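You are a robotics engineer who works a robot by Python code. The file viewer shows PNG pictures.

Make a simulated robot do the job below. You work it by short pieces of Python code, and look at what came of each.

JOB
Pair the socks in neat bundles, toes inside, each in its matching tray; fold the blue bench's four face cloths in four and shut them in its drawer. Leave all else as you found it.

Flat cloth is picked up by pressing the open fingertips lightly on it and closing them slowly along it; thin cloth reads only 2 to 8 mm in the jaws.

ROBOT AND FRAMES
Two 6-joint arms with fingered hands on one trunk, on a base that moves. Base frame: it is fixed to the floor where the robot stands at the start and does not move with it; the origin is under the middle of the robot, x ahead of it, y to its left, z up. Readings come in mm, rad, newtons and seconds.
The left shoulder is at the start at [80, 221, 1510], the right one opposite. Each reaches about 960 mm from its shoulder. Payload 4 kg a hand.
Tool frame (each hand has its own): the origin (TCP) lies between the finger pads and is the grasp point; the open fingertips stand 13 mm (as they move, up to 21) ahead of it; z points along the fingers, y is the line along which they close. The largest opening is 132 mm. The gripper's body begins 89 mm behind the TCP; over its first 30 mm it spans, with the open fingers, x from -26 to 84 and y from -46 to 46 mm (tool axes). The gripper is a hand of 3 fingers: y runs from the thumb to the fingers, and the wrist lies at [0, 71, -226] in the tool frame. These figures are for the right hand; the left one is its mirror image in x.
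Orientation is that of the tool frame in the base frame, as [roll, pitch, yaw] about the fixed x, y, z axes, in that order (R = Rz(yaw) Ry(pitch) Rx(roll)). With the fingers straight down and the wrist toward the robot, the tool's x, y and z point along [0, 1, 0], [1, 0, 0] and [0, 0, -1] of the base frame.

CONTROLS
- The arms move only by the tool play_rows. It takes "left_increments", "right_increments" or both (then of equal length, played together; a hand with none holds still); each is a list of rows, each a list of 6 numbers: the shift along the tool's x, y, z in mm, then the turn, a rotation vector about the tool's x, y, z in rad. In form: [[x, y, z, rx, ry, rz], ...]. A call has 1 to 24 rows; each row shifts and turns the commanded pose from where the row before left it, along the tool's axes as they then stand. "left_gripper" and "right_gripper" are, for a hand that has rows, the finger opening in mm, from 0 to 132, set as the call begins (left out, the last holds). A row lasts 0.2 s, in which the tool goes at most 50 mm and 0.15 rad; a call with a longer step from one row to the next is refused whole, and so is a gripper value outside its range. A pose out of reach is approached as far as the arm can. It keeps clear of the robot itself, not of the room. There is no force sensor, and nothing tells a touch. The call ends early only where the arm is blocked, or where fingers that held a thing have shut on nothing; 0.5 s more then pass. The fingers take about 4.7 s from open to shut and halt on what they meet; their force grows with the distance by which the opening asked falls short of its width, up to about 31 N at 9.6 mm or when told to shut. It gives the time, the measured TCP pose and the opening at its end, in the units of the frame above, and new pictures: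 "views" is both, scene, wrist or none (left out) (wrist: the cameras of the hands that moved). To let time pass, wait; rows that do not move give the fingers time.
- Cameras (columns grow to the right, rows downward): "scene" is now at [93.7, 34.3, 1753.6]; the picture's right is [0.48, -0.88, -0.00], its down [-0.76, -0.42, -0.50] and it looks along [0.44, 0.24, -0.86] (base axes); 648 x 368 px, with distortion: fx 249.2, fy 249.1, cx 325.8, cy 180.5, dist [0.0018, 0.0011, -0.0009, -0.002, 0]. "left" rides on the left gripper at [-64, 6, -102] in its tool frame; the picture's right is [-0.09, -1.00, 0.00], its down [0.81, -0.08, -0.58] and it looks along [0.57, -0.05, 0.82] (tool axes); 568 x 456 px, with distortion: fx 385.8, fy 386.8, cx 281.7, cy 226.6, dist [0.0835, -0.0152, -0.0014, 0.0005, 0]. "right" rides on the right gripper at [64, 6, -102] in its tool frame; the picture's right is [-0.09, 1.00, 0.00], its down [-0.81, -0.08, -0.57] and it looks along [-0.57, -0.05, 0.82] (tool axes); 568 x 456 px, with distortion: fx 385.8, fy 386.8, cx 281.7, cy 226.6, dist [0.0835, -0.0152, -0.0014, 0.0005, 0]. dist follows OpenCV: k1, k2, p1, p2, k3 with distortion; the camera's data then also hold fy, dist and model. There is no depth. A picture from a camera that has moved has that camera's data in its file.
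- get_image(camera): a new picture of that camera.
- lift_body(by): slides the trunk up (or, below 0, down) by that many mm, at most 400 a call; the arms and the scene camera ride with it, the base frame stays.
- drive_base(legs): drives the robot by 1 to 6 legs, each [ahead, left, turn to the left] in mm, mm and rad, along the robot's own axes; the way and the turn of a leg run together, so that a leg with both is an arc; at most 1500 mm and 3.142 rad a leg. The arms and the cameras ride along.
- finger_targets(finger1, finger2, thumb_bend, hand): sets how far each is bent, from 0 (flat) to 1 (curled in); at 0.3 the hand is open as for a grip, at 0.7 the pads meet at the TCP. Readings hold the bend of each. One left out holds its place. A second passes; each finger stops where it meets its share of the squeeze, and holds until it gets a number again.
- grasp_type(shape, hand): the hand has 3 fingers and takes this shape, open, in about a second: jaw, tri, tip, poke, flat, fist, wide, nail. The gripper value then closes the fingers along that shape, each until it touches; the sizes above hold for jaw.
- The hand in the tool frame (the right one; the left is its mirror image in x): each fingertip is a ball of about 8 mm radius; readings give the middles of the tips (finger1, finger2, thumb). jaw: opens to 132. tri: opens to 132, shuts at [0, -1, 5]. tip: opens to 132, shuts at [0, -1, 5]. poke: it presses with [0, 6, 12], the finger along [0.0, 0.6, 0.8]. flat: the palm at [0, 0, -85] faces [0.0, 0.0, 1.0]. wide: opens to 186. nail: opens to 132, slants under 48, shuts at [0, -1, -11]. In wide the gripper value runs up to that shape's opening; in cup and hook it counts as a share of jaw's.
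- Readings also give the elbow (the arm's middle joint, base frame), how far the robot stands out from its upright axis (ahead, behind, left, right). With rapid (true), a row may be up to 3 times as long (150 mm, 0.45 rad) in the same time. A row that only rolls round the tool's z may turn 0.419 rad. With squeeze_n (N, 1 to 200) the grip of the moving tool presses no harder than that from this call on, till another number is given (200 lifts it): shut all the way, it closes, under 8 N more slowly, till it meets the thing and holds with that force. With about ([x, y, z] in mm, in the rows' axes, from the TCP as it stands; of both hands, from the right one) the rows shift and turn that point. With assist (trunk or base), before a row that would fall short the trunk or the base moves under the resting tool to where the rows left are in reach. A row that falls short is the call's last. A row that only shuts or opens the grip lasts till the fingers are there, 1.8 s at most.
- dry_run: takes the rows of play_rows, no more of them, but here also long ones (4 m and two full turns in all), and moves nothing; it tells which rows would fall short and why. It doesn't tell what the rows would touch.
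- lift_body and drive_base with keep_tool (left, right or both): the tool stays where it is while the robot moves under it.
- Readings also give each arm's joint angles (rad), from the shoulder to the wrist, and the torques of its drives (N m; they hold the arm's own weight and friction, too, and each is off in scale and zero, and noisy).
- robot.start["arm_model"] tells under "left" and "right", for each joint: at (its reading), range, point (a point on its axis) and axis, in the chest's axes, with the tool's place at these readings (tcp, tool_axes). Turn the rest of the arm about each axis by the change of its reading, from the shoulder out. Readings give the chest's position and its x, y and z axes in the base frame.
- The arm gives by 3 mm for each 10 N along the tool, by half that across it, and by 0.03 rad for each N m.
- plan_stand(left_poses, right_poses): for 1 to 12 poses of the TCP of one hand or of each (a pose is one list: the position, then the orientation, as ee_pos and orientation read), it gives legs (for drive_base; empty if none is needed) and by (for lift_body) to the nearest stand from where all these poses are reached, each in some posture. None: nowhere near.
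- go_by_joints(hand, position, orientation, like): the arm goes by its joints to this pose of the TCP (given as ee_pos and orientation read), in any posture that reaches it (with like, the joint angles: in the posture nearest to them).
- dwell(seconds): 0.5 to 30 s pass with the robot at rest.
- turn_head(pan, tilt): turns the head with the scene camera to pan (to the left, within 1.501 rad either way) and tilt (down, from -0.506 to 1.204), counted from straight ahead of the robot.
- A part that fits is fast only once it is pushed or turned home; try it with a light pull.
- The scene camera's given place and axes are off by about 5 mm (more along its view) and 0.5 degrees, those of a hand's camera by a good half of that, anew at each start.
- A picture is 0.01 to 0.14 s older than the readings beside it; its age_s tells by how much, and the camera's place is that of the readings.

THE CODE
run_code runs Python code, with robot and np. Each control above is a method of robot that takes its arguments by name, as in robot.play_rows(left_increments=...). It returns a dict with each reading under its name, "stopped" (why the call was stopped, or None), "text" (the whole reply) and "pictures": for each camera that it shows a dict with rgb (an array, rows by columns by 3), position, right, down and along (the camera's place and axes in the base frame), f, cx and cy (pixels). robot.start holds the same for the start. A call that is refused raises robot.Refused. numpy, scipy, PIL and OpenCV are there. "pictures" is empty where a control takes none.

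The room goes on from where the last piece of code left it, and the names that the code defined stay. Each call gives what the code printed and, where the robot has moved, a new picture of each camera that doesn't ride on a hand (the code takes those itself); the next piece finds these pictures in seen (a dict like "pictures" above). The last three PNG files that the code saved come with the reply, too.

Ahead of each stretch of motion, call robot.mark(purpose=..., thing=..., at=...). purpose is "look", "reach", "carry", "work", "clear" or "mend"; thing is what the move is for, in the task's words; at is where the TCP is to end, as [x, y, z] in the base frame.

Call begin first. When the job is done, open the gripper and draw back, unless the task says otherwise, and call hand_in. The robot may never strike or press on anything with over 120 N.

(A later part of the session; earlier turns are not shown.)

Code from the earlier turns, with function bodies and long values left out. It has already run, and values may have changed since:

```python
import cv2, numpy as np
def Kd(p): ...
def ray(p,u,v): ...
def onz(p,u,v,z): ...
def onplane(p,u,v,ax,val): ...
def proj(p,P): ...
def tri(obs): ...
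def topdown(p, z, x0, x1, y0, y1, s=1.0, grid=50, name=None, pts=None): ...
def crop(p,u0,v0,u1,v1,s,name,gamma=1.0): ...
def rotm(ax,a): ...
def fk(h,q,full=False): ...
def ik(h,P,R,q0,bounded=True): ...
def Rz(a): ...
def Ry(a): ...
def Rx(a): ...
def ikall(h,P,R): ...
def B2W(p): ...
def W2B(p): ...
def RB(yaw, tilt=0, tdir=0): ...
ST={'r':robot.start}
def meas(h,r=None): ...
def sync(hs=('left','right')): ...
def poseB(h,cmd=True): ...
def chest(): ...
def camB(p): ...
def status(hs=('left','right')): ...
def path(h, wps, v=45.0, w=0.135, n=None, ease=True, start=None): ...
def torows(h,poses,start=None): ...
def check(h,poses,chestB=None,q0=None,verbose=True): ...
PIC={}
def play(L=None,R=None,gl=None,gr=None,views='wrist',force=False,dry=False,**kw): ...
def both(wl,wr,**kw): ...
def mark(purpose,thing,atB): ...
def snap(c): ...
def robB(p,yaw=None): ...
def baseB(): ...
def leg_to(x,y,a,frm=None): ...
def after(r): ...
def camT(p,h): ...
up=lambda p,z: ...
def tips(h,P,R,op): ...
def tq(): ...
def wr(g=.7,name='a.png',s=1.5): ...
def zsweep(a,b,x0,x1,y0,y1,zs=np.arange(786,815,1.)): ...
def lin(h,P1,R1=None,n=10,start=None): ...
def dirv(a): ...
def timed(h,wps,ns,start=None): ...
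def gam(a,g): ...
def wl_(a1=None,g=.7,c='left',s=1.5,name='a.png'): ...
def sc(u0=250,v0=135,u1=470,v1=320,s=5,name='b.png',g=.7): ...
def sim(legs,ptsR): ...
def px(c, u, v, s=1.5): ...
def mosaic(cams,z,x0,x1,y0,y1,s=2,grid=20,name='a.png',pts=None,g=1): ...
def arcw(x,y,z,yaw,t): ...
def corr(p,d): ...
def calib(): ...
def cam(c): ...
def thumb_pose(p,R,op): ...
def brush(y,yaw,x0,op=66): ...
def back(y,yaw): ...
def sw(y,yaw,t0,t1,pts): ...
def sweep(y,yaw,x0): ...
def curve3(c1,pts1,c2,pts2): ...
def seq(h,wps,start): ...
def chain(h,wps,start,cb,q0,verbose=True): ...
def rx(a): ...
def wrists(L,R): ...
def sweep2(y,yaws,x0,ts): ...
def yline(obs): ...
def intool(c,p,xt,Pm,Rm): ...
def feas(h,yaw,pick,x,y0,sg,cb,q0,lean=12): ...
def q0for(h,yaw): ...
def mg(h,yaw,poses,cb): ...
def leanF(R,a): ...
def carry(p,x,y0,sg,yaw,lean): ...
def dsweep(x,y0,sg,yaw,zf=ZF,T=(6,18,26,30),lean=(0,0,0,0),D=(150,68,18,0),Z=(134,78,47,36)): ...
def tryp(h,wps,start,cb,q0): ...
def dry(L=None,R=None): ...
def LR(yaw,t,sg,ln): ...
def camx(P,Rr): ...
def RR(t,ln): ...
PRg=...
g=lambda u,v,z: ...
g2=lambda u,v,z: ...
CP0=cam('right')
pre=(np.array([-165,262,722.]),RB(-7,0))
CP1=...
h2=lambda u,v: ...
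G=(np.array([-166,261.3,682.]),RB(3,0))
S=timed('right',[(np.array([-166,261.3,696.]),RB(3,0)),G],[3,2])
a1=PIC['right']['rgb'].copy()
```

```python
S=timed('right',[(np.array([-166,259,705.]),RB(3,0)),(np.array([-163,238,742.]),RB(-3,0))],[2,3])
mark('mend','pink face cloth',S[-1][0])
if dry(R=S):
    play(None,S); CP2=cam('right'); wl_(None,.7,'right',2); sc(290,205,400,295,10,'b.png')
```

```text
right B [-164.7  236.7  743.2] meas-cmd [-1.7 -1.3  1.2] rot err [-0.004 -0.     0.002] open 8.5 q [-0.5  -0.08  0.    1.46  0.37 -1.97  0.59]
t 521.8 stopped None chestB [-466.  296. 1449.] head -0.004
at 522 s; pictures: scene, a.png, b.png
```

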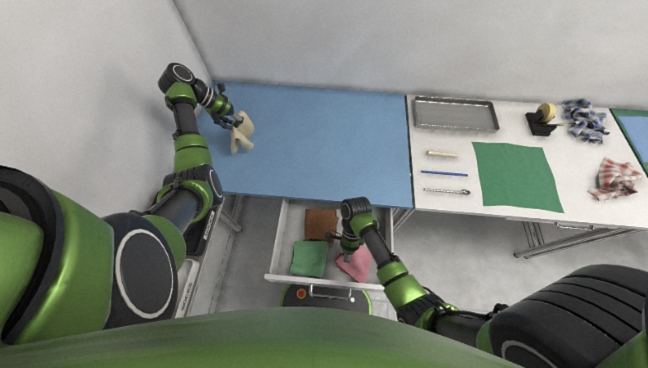

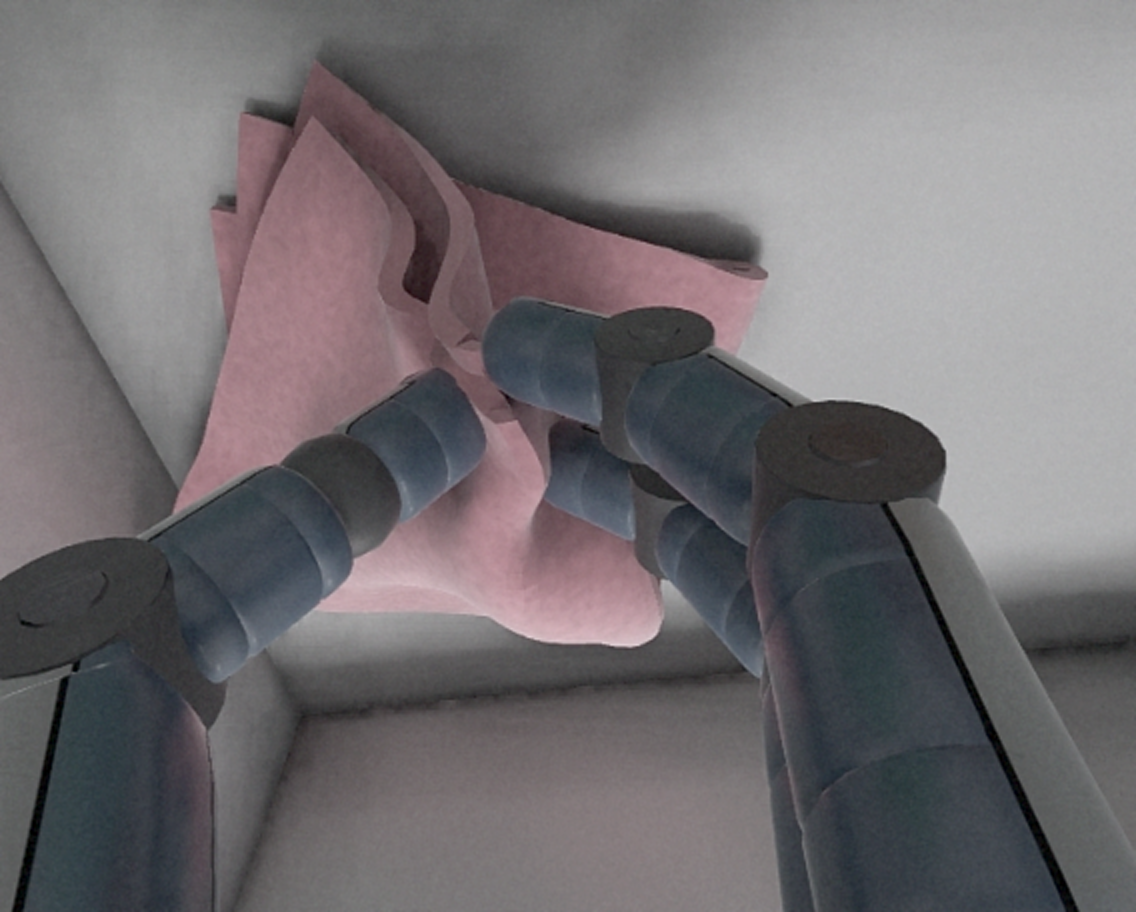

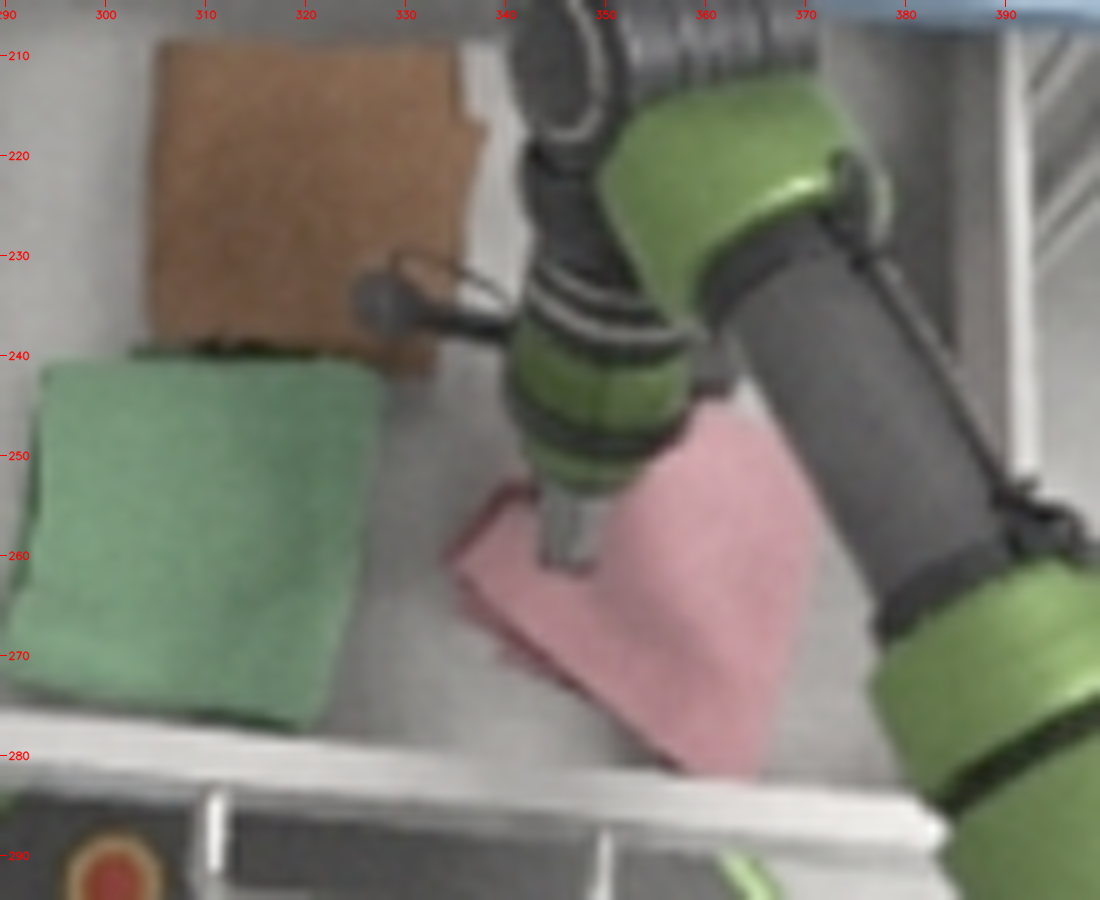

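```python
for nm,p,z in [('low far',(765,272),671),('low near 3rd',(243,114),671),('low near 4th',(211,208),667),('mid hem',(500,195),671),('fold far',(660,630),685),('fold near',(320,610),685)]:
    print(nm,np.round(onz(CP2,*h2(*p),z)))
CS=cam('scene')
print(tri([(CP2,*h2(318,60)),(CS,334,260.5)]))
```

```text
low far [-116.  225.  671.]
low near 3rd [-223.  274.  671.]
low near 4th [-240.  256.  667.]
mid hem [-174.  252.  671.]
fold far [-149.  123.  685.]
fold near [-247.  145.  685.]
(array([-206.081,  280.202,  666.462]), [array([1.3, 2.7]), array([-0.3,  0. ])])
at 522 s; pictures: none, as the robot has not moved
```

```python
S=timed('right',[(np.array([-178,226,750.]),RB(-12,0)),(np.array([-170,226,722.]),RB(-17,0)),(np.array([-157.5,231,693.]),RB(-17,0))],[3,2,3])
mark('mend','pink face cloth',S[-1][0])
if dry(R=S):
    play(None,S); CP3=cam('right'); wl_(None,.7,'right',2); sc(290,205,400,295,10,'b.png')
```

```text
right B [-159.3  229.7  694.8] meas-cmd [-1.8 -1.3  1.8] rot err [-0.004 -0.003  0.002] open 8.8 q [-0.44 -0.05  0.    1.28  0.44 -1.76  0.69]
t 523.9 stopped None chestB [-466.  296. 1449.] head -0.004
at 524 s; pictures: scene, a.png, b.png
```

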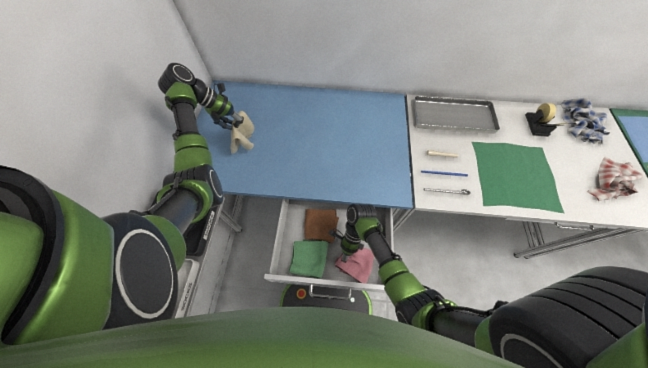

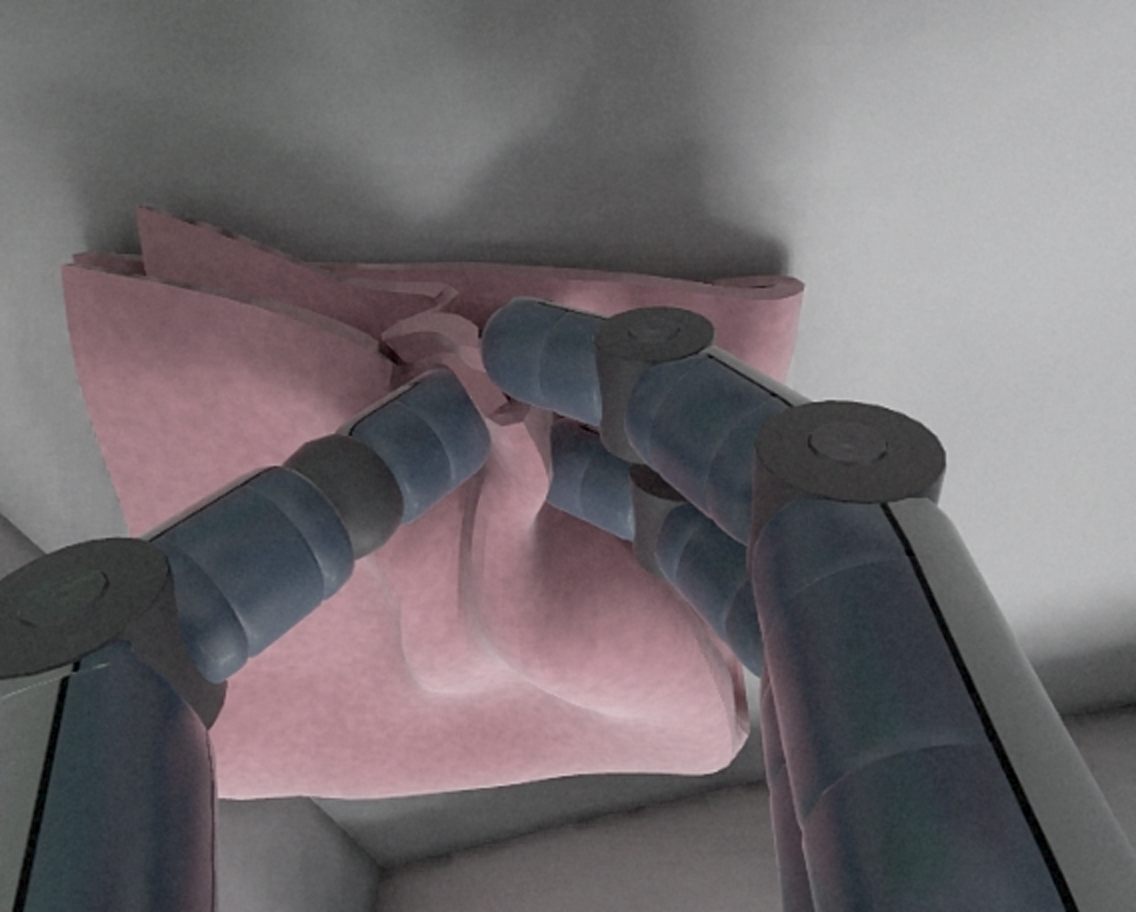

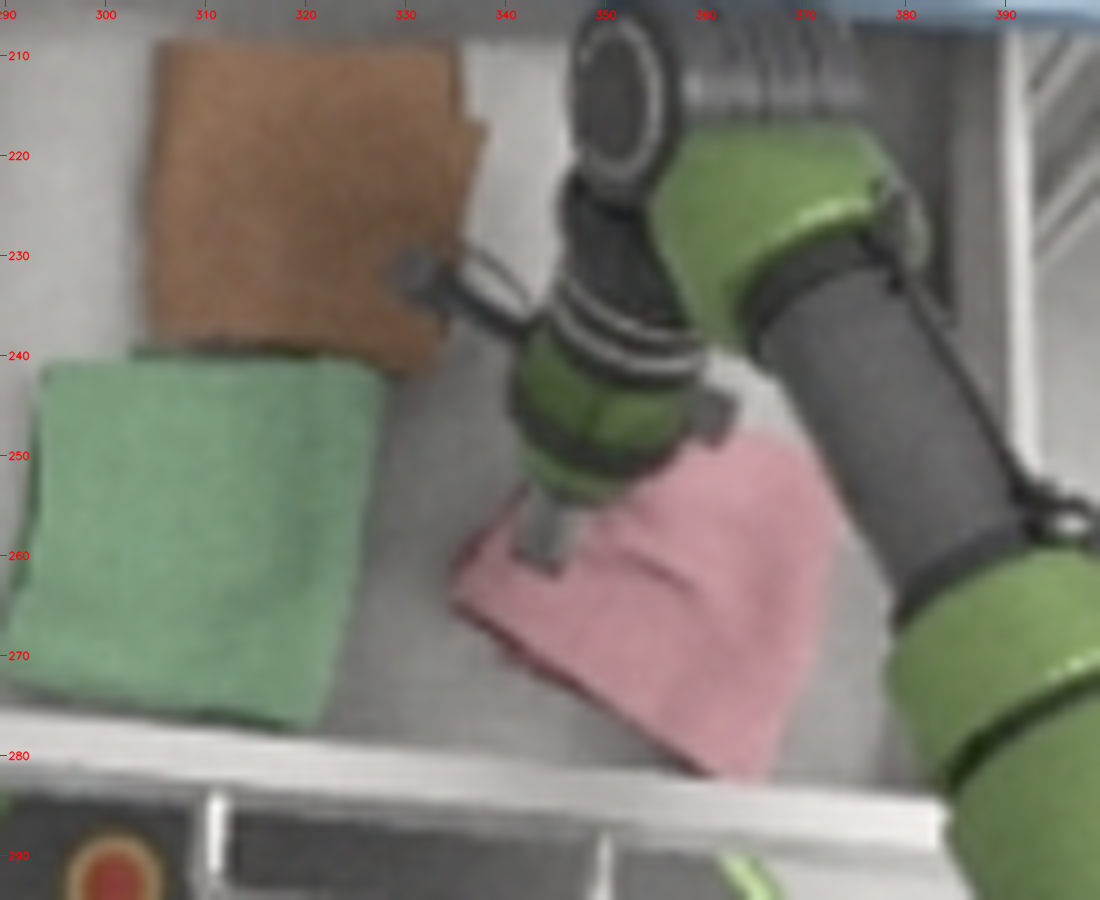

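```python
P,R=poseB('right'); d=R[:,1]
S=timed('right',[(P+d*6+[0,0,1],R),(P+d*9+[0,0,6],R),(P+d*6+[0,12,30],R),(np.array([-165,262,765.]),RB(-10,0))],[4,2,2,3])
mark('clear','pink face cloth',S[-1][0])
if dry(R=S):
    play(None,S,gr=44); CP4=cam('right'); wl_(None,.7,'right',2); sc(290,205,400,295,10,'b.png')
```

```text
right B [-166.6  261.   765.9] meas-cmd [-1.6 -1.   0.9] rot err [-0.003 -0.005 -0.003] open 44.2 q [-0.55 -0.09  0.    1.54  0.47 -1.96  0.79]
t 526.5 stopped None chestB [-466.  296. 1449.] head -0.004
at 527 s; pictures: scene, a.png, b.png
```

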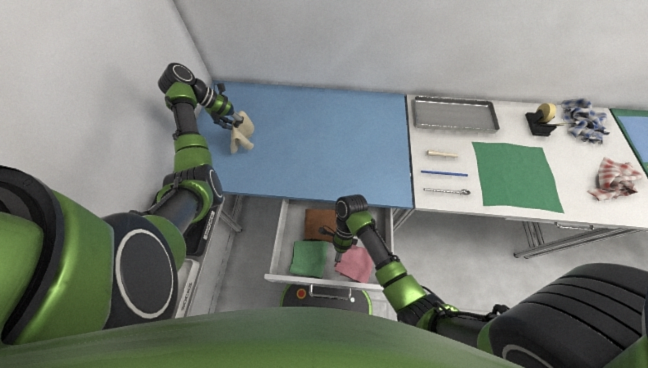

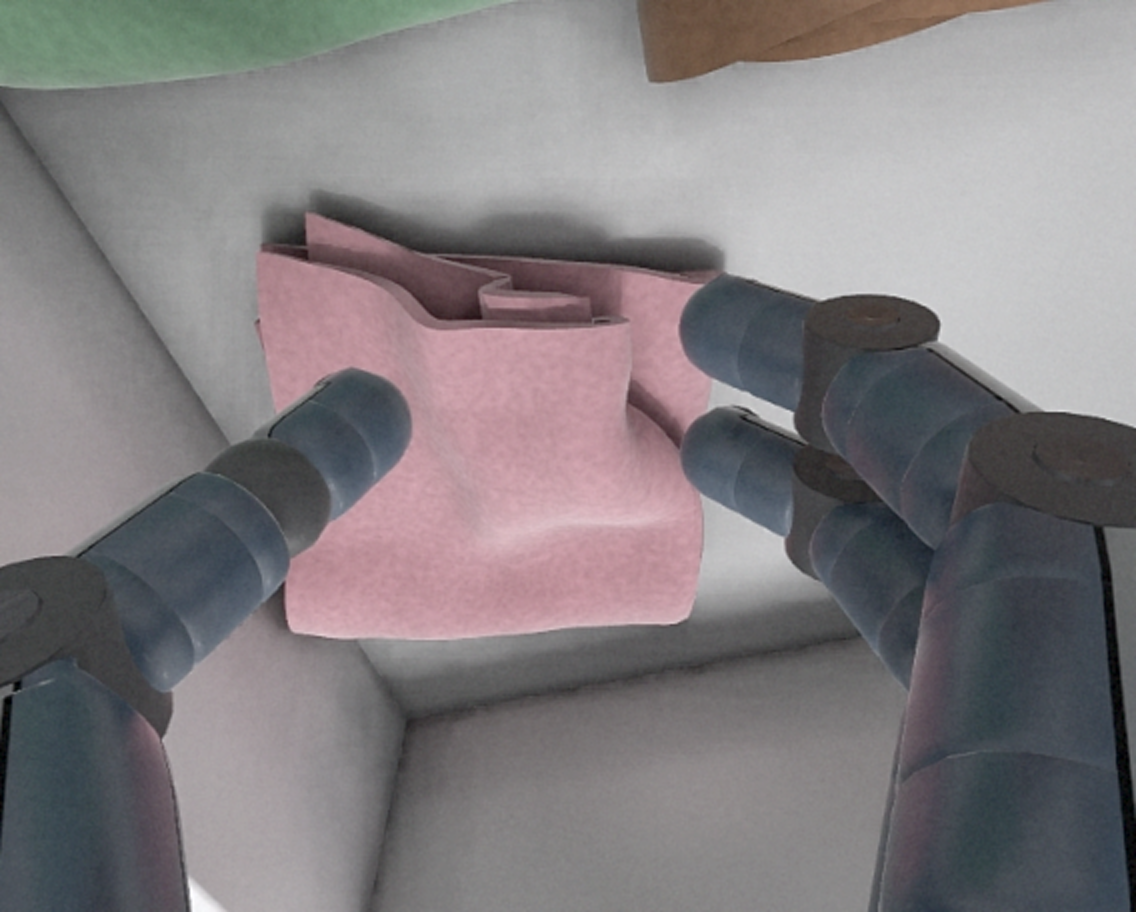

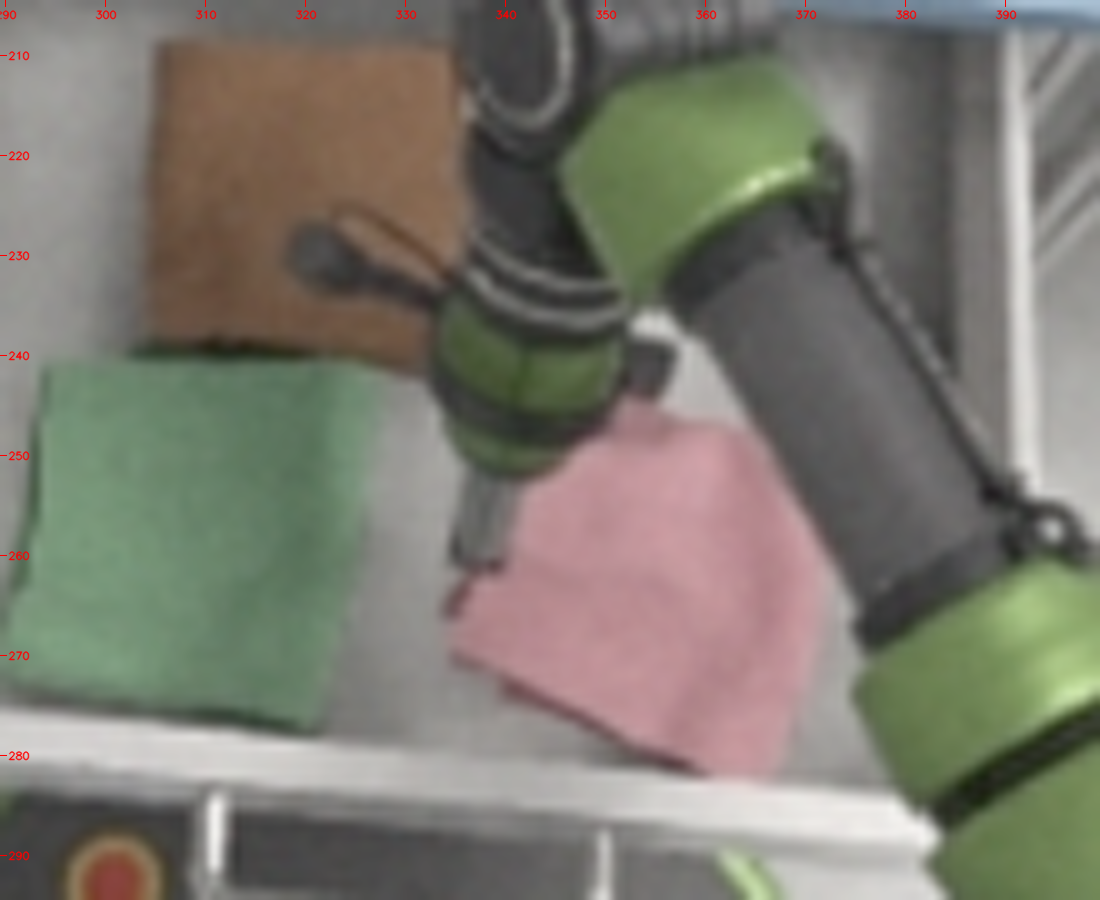

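```python
snap('right'); CP4=cam('right'); crop(CP4,110,80,380,330,4,'a.png',gamma=.7)
for nm,p,z in [('top near',(259,250),678),('2nd near',(307,213),674),('3rd near',(265,243),671),('4th near',(256,320),667),('low far',(720,273),671),('top far',(627,320),688),('fold far',(690,620),680),('fold near',(290,630),680)]:
    print(nm,np.round(onz(CP4,*h2(*p),z)))
mosaic([CP4],676,-310,-60,80,330,s=3,grid=20,name='c.png',g=.7)
```

```text
top near [-238.  275.  678.]
2nd near [-224.  280.  674.]
3rd near [-239.  275.  671.]
4th near [-254.  255.  667.]
low far [-127.  236.  671.]
top far [-153.  238.  688.]
fold far [-157.  117.  680.]
fold near [-292.  150.  680.]
at 527 s; pictures: a.png, c.png
```

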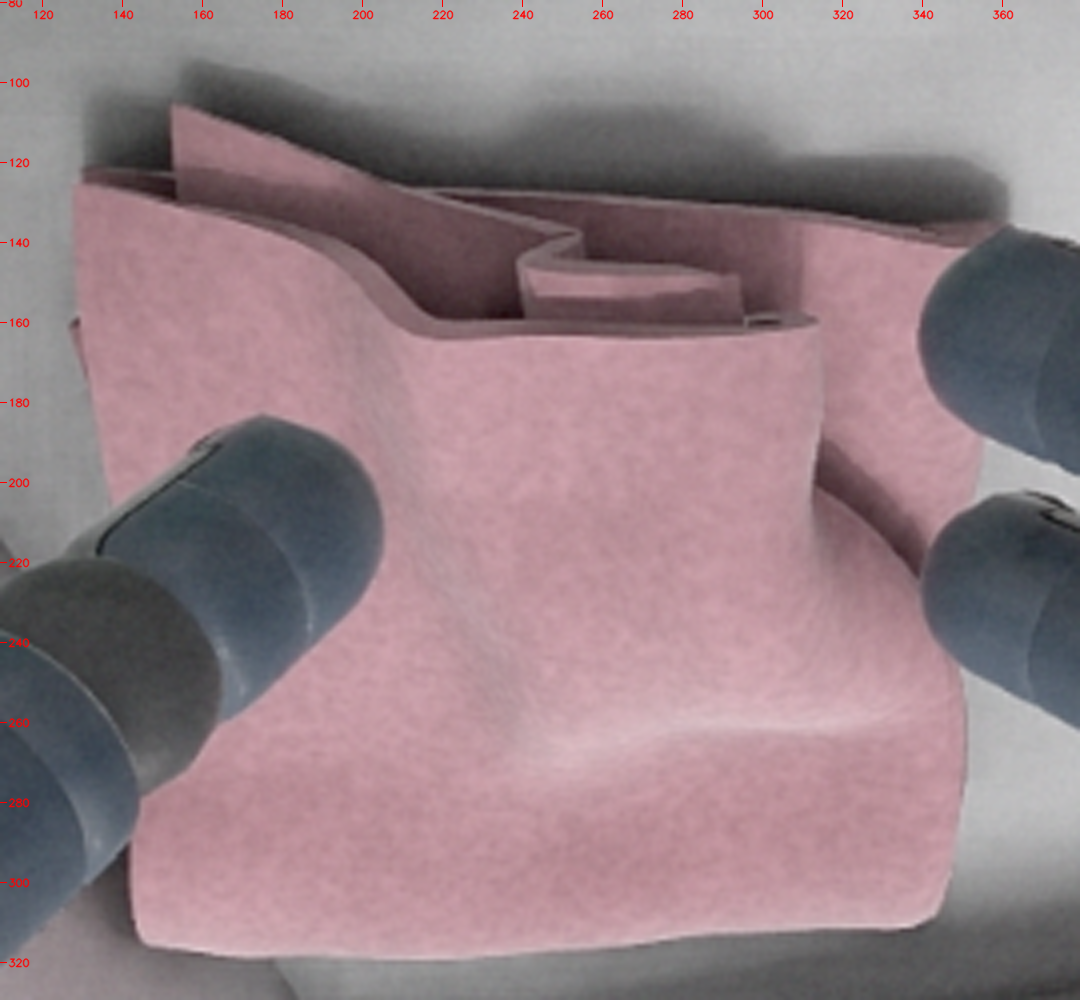

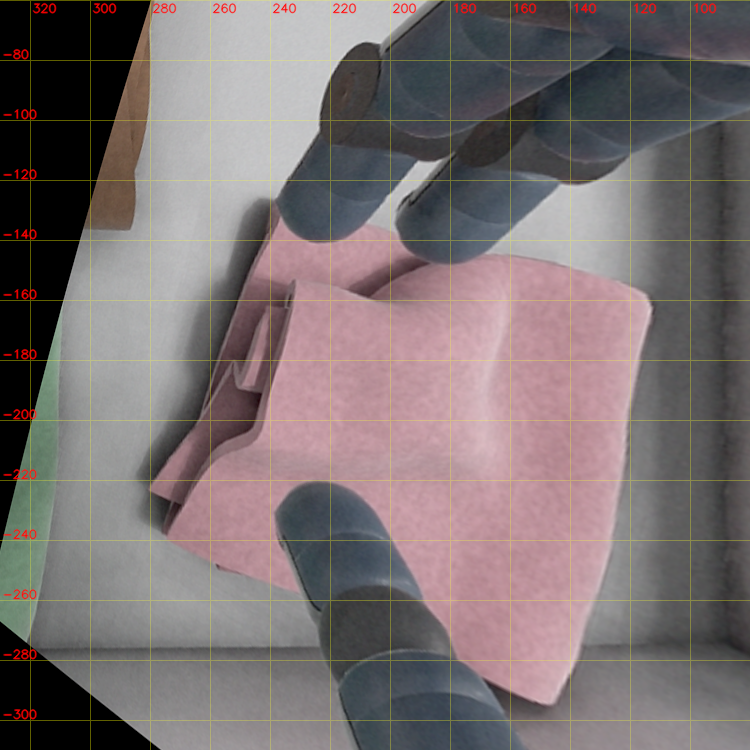

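```python
print([np.round(onz(cam('scene'),u,v,672)) for u,v in [(293.7,241),(303,239),(327.5,241),(289.5,272),(321,277)]])
pre=(np.array([-178,440,745.]),RB(0,0))
S=path('right',[(np.array([-170,340,775.]),RB(-5,0)),pre])
check('right',S+[(np.array([-178,440,682.]),RB(0,0))]); print(len(S))
if dry(R=S+[(np.array([-178,440,700.]),RB(0,0)),(np.array([-178,440,682.]),RB(0,0))]):
    mark('mend','green face cloth',pre[0])
    play(None,S[:3],gr=40); CGa=cam('right'); a1=PIC['right']['rgb'].copy()
    play(None,S[3:]); CGb=cam('right'); wl_(a1,.7,'right',1.5)
```

```text
[array([-147.,  449.,  672.]), array([-135.,  413.,  672.]), array([-133.,  312.,  672.]), array([-266.,  446.,  672.]), array([-272.,  324.,  672.])]
 check right n 7 err 0.0 margin 0.05 (j5) jump 0.49 qend [-0.92  0.47  0.    0.51  0.54 -1.47  0.72]
6
right B [-172.2  353.2  775.2] meas-cmd [-1.2 -1.2  0.9] rot err [-0.    -0.004 -0.004] open 38.1 q [-0.77  0.06  0.    1.4   0.53 -1.92  0.91]
t 527.7 stopped None chestB [-466.  296. 1449.] head -0.004
right B [-179.6  438.7  745.5] meas-cmd [-1.6 -1.3  0.5] rot err [-0.005  0.     0.002] open 38.1 q [-0.92  0.28  0.    1.02  0.54 -1.75  0.89]
t 529.1 stopped None chestB [-466.  296. 1449.] head -0.004
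at 530 s; pictures: scene, a.png
```

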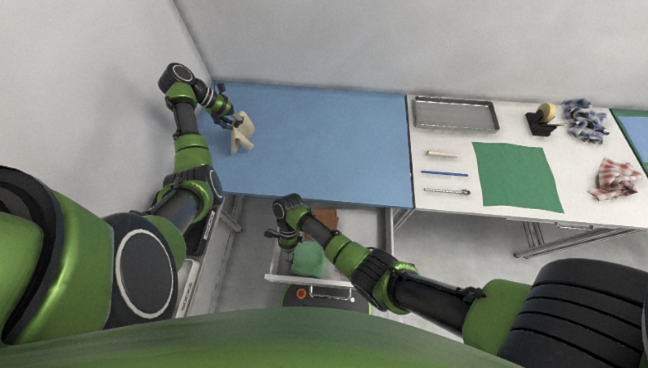

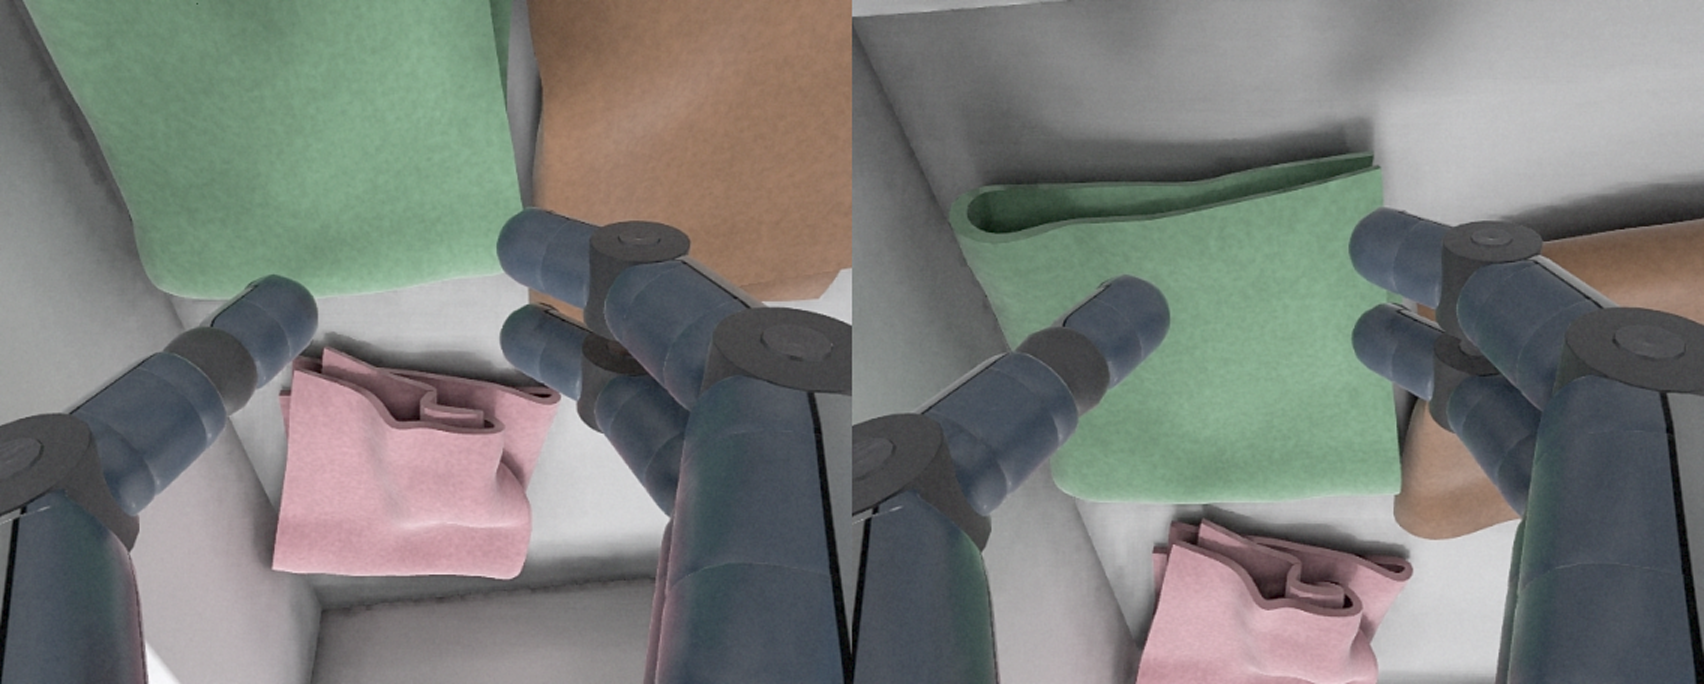

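```python
pl=lambda u,v:px('left',u,v); pr=lambda u,v:px('right',u,v)
print('pink')
for nm,a,b,c in [('top near',(259,250),(294,367),(1171,541)),('2nd near',(307,213),(324,348),(1203,520)),('4th',(256,320),(280,392),(1153,548)),('tuck top',(520,325),(440,427),(1300,611)),('tuck turn',(627,320),(502,426),(1362,603)),('low far',(722,273),(560,395),(1412,568))]:
    X,e=tri([(CP4,*h2(*a)),(CGa,*pl(*b)),(CGb,*pr(*c))]); print(nm,np.round(X,1),np.round(np.abs(e).max(),1))
print('green')
print('old lower far',np.round(onz(PRg,*h2(363,86),670)), 'upper',np.round(onz(PRg,*h2(247,162),676)))
print(tri([(PRg,*h2(247,162)),(CGb,*pr(1381,167))]))
for nm,p,z in [('top far',(1381,167),673),('2nd far',(1372,154),668),('top hem',(1200,213),676),('2nd hem',(1200,179),667),('loop',(950,215),678),('fold near',(1060,490),682),('fold far',(1398,492),680)]:
    print(nm,np.round(onz(CGb,*pr(*p),z)))
mosaic([PRg,CGb],672,-310,-100,280,510,s=3,grid=20,name='a.png',g=.7)
crop(CGb,170,320,400,456,5,'b.png',gamma=.7)
```

```text
pink
top near [-239.  275.  677.] 1.2
2nd near [-225.3  278.7  670.2] 0.8
4th [-254.4  254.2  665.7] 0.3
tuck top [-179.7  247.9  697.4] 3.8
tuck turn [-153.1  239.1  690.9] 0.8
low far [-125.8  236.4  672.4] 2.0
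green
old lower far [-132.  413.  670.] upper [-148.  448.  676.]
(array([-145.98 ,  445.723,  681.899]), [array([-0.5, -0.6]), array([-0.8,  0.4])])
top far [-144.  443.  673.]
2nd far [-146.  445.  668.]
top hem [-200.  434.  676.]
2nd hem [-200.  442.  667.]
loop [-275.  440.  678.]
fold near [-277.  320.  682.]
fold far [-135.  303.  680.]
at 530 s; pictures: a.png, b.png
```

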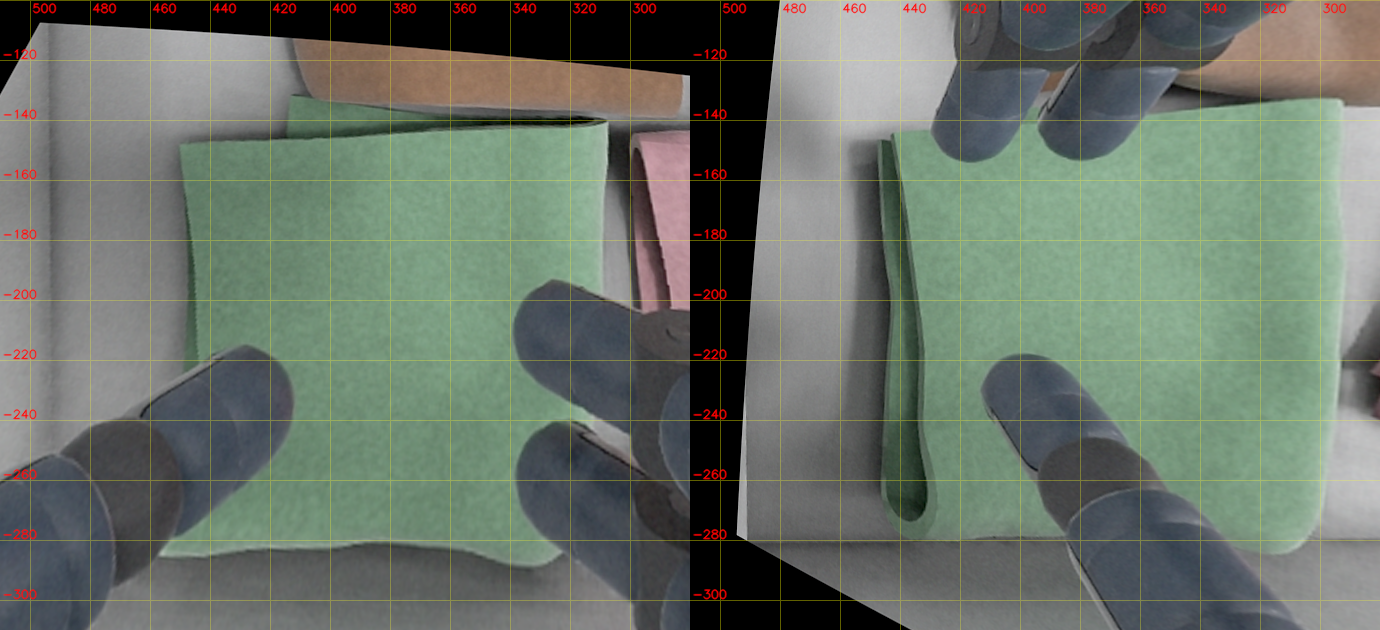

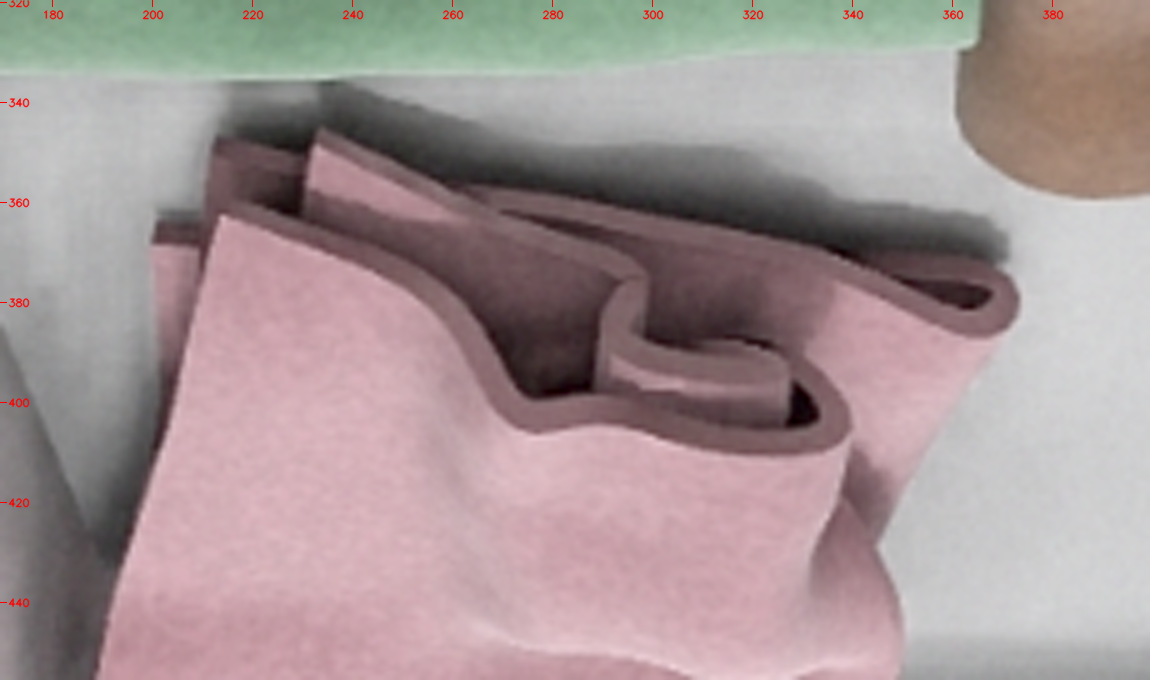

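```python
G=(np.array([-192,434.8,682.]),RB(5,0))
S=timed('right',[(np.array([-191,435,700.]),RB(5,0)),G],[3,2])
mark('mend','green face cloth',G[0])
if dry(R=S):
    play(None,S); a1=PIC['right']['rgb'].copy(); print(ST['r']['right_fingertips'])
    play(R=[G]*8,gr=0); wl_(a1,.7,'right',1.5,'b.png'); print(ST['r']['right_fingertips'])
    if 5.5<ST['r']['right_opening']<11:
        S=timed('right',[(np.array([-192,432,705.]),RB(5,0)),(np.array([-187,412,742.]),RB(1,0))],[2,3])
        if dry(R=S):
            play(None,S); CG2=cam('right'); wl_(None,.7,'right',2)
```

```text
right B [-192.2  434.2  687.3] meas-cmd [-0.2 -0.6  5.3] rot err [-0.003  0.     0.004] open 41.8 q [-0.95  0.39  0.    0.67  0.5  -1.56  0.71]
t 531.6 stopped None chestB [-467.  296. 1449.] head -0.004
[[12.0, 27.6, 4.9], [-12.0, 28.2, 3.9], [0.0, -29.5, 3.2]]
right B [-192.4  434.   685.4] meas-cmd [-0.4 -0.8  3.4] rot err [-0.002 -0.004  0.005] open 13.6 q [-0.95  0.39  0.    0.66  0.5  -1.55  0.71]
t 535.9 stopped None chestB [-466.  296. 1449.] head -0.004
[[11.5, -3.1, 2.5], [-12.0, 6.0, 2.2], [0.2, -17.0, 0.8]]
at 536 s; pictures: scene, b.png
```

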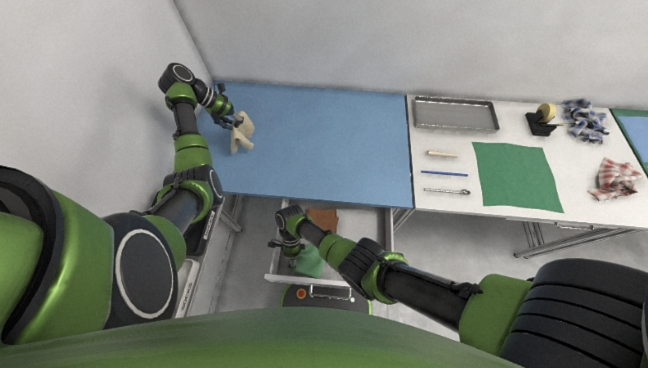

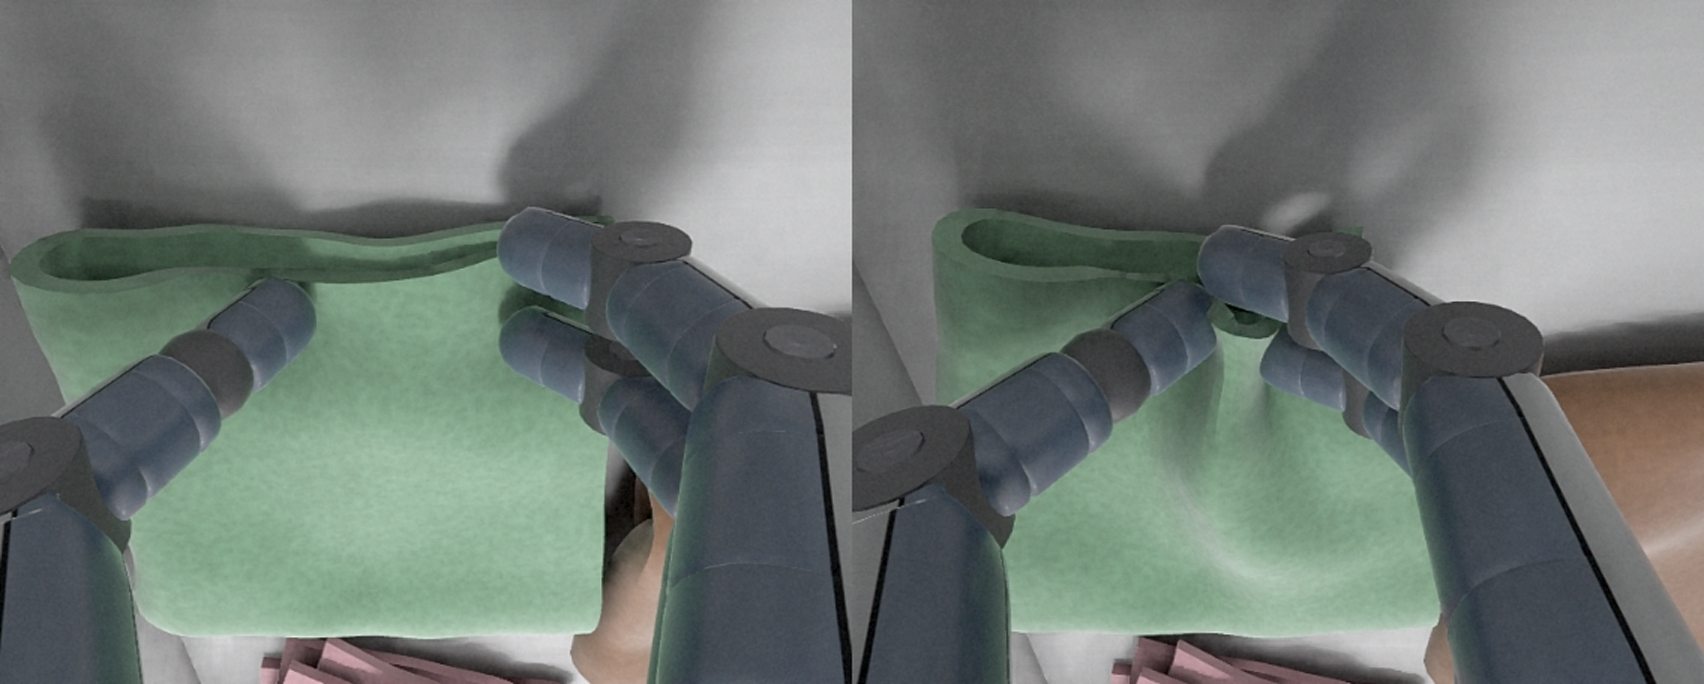

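```python
S=timed('right',[(np.array([-192,432,705.]),RB(5,0)),(np.array([-188,417,735.]),RB(2,0))],[2,3])
if dry(R=S):
    play(None,S); CG2=cam('right'); wl_(None,.7,'right',2); print(ST['r']['right_fingertips']); sc(265,205,375,295,10,'b.png')
```

```text
right B [-189.1  415.8  735.7] meas-cmd [-1.1 -1.2  0.7] rot err [-0.002 -0.002  0.   ] open 11.9 q [-0.91  0.22  0.    1.08  0.52 -1.76  0.85]
t 537.5 stopped None chestB [-466.  296. 1449.] head -0.004
[[11.5, -3.1, 2.5], [-11.9, 4.8, 1.8], [0.1, -16.0, 0.7]]
at 538 s; pictures: scene, a.png, b.png
```

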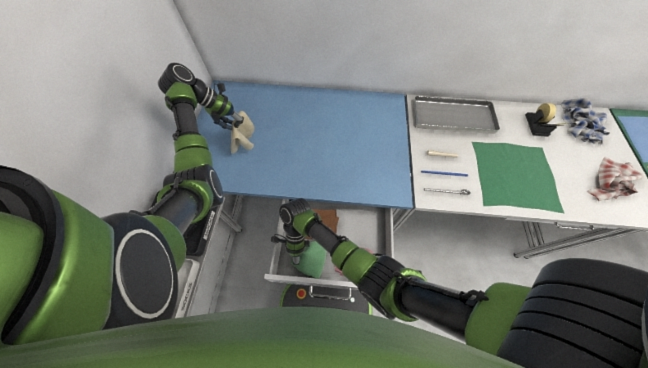

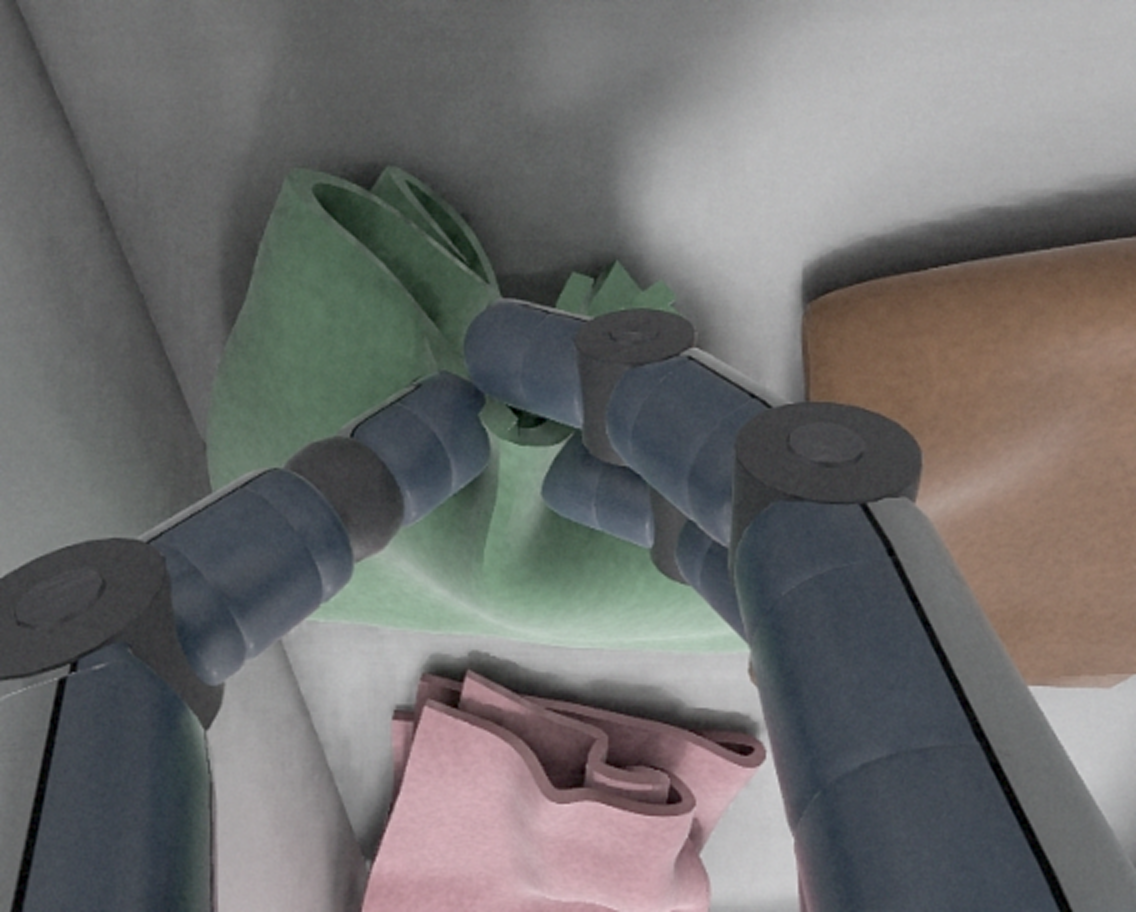

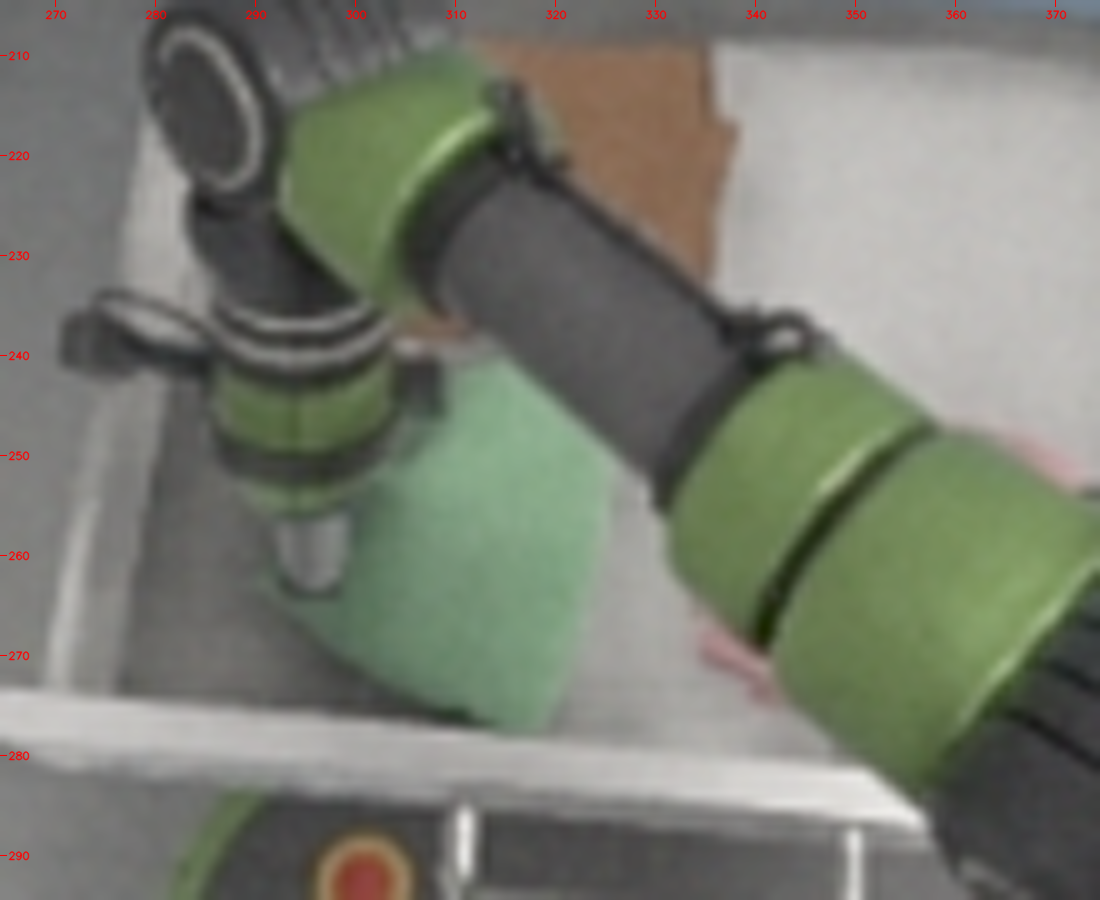

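```python
S=timed('right',[(np.array([-192,432,708.]),RB(5,0)),(np.array([-192,434.8,690.]),RB(5,0))],[2,2])
play(None,S,views=None)
S=timed('right',[(np.array([-192,434.8,690.]),RB(5,0)),(np.array([-192,435,696.]),RB(5,0)),(np.array([-178,440,735.]),RB(3,0))],[4,2,3])
play(None,S,gr=44); CG3=cam('right'); wl_(None,.7,'right',2); sc(265,205,375,295,10,'b.png')
```

```text
right B [-193.1  433.3  691.5] meas-cmd [-1.1 -1.5  1.5] rot err [-0.005  0.001 -0.001] open 11.9 q [-0.95  0.36  0.    0.72  0.5  -1.58  0.73]
t 538.9 stopped None chestB [-466.  296. 1449.] head -0.004
right B [-179.5  438.1  735. ] meas-cmd [-1.5 -1.9  0. ] rot err [-0.005  0.001  0.004] open 35.7 q [-0.93  0.31  0.    0.95  0.52 -1.73  0.83]
t 542.1 stopped None chestB [-466.  296. 1449.] head -0.004
at 542 s; pictures: scene, a.png, b.png
```

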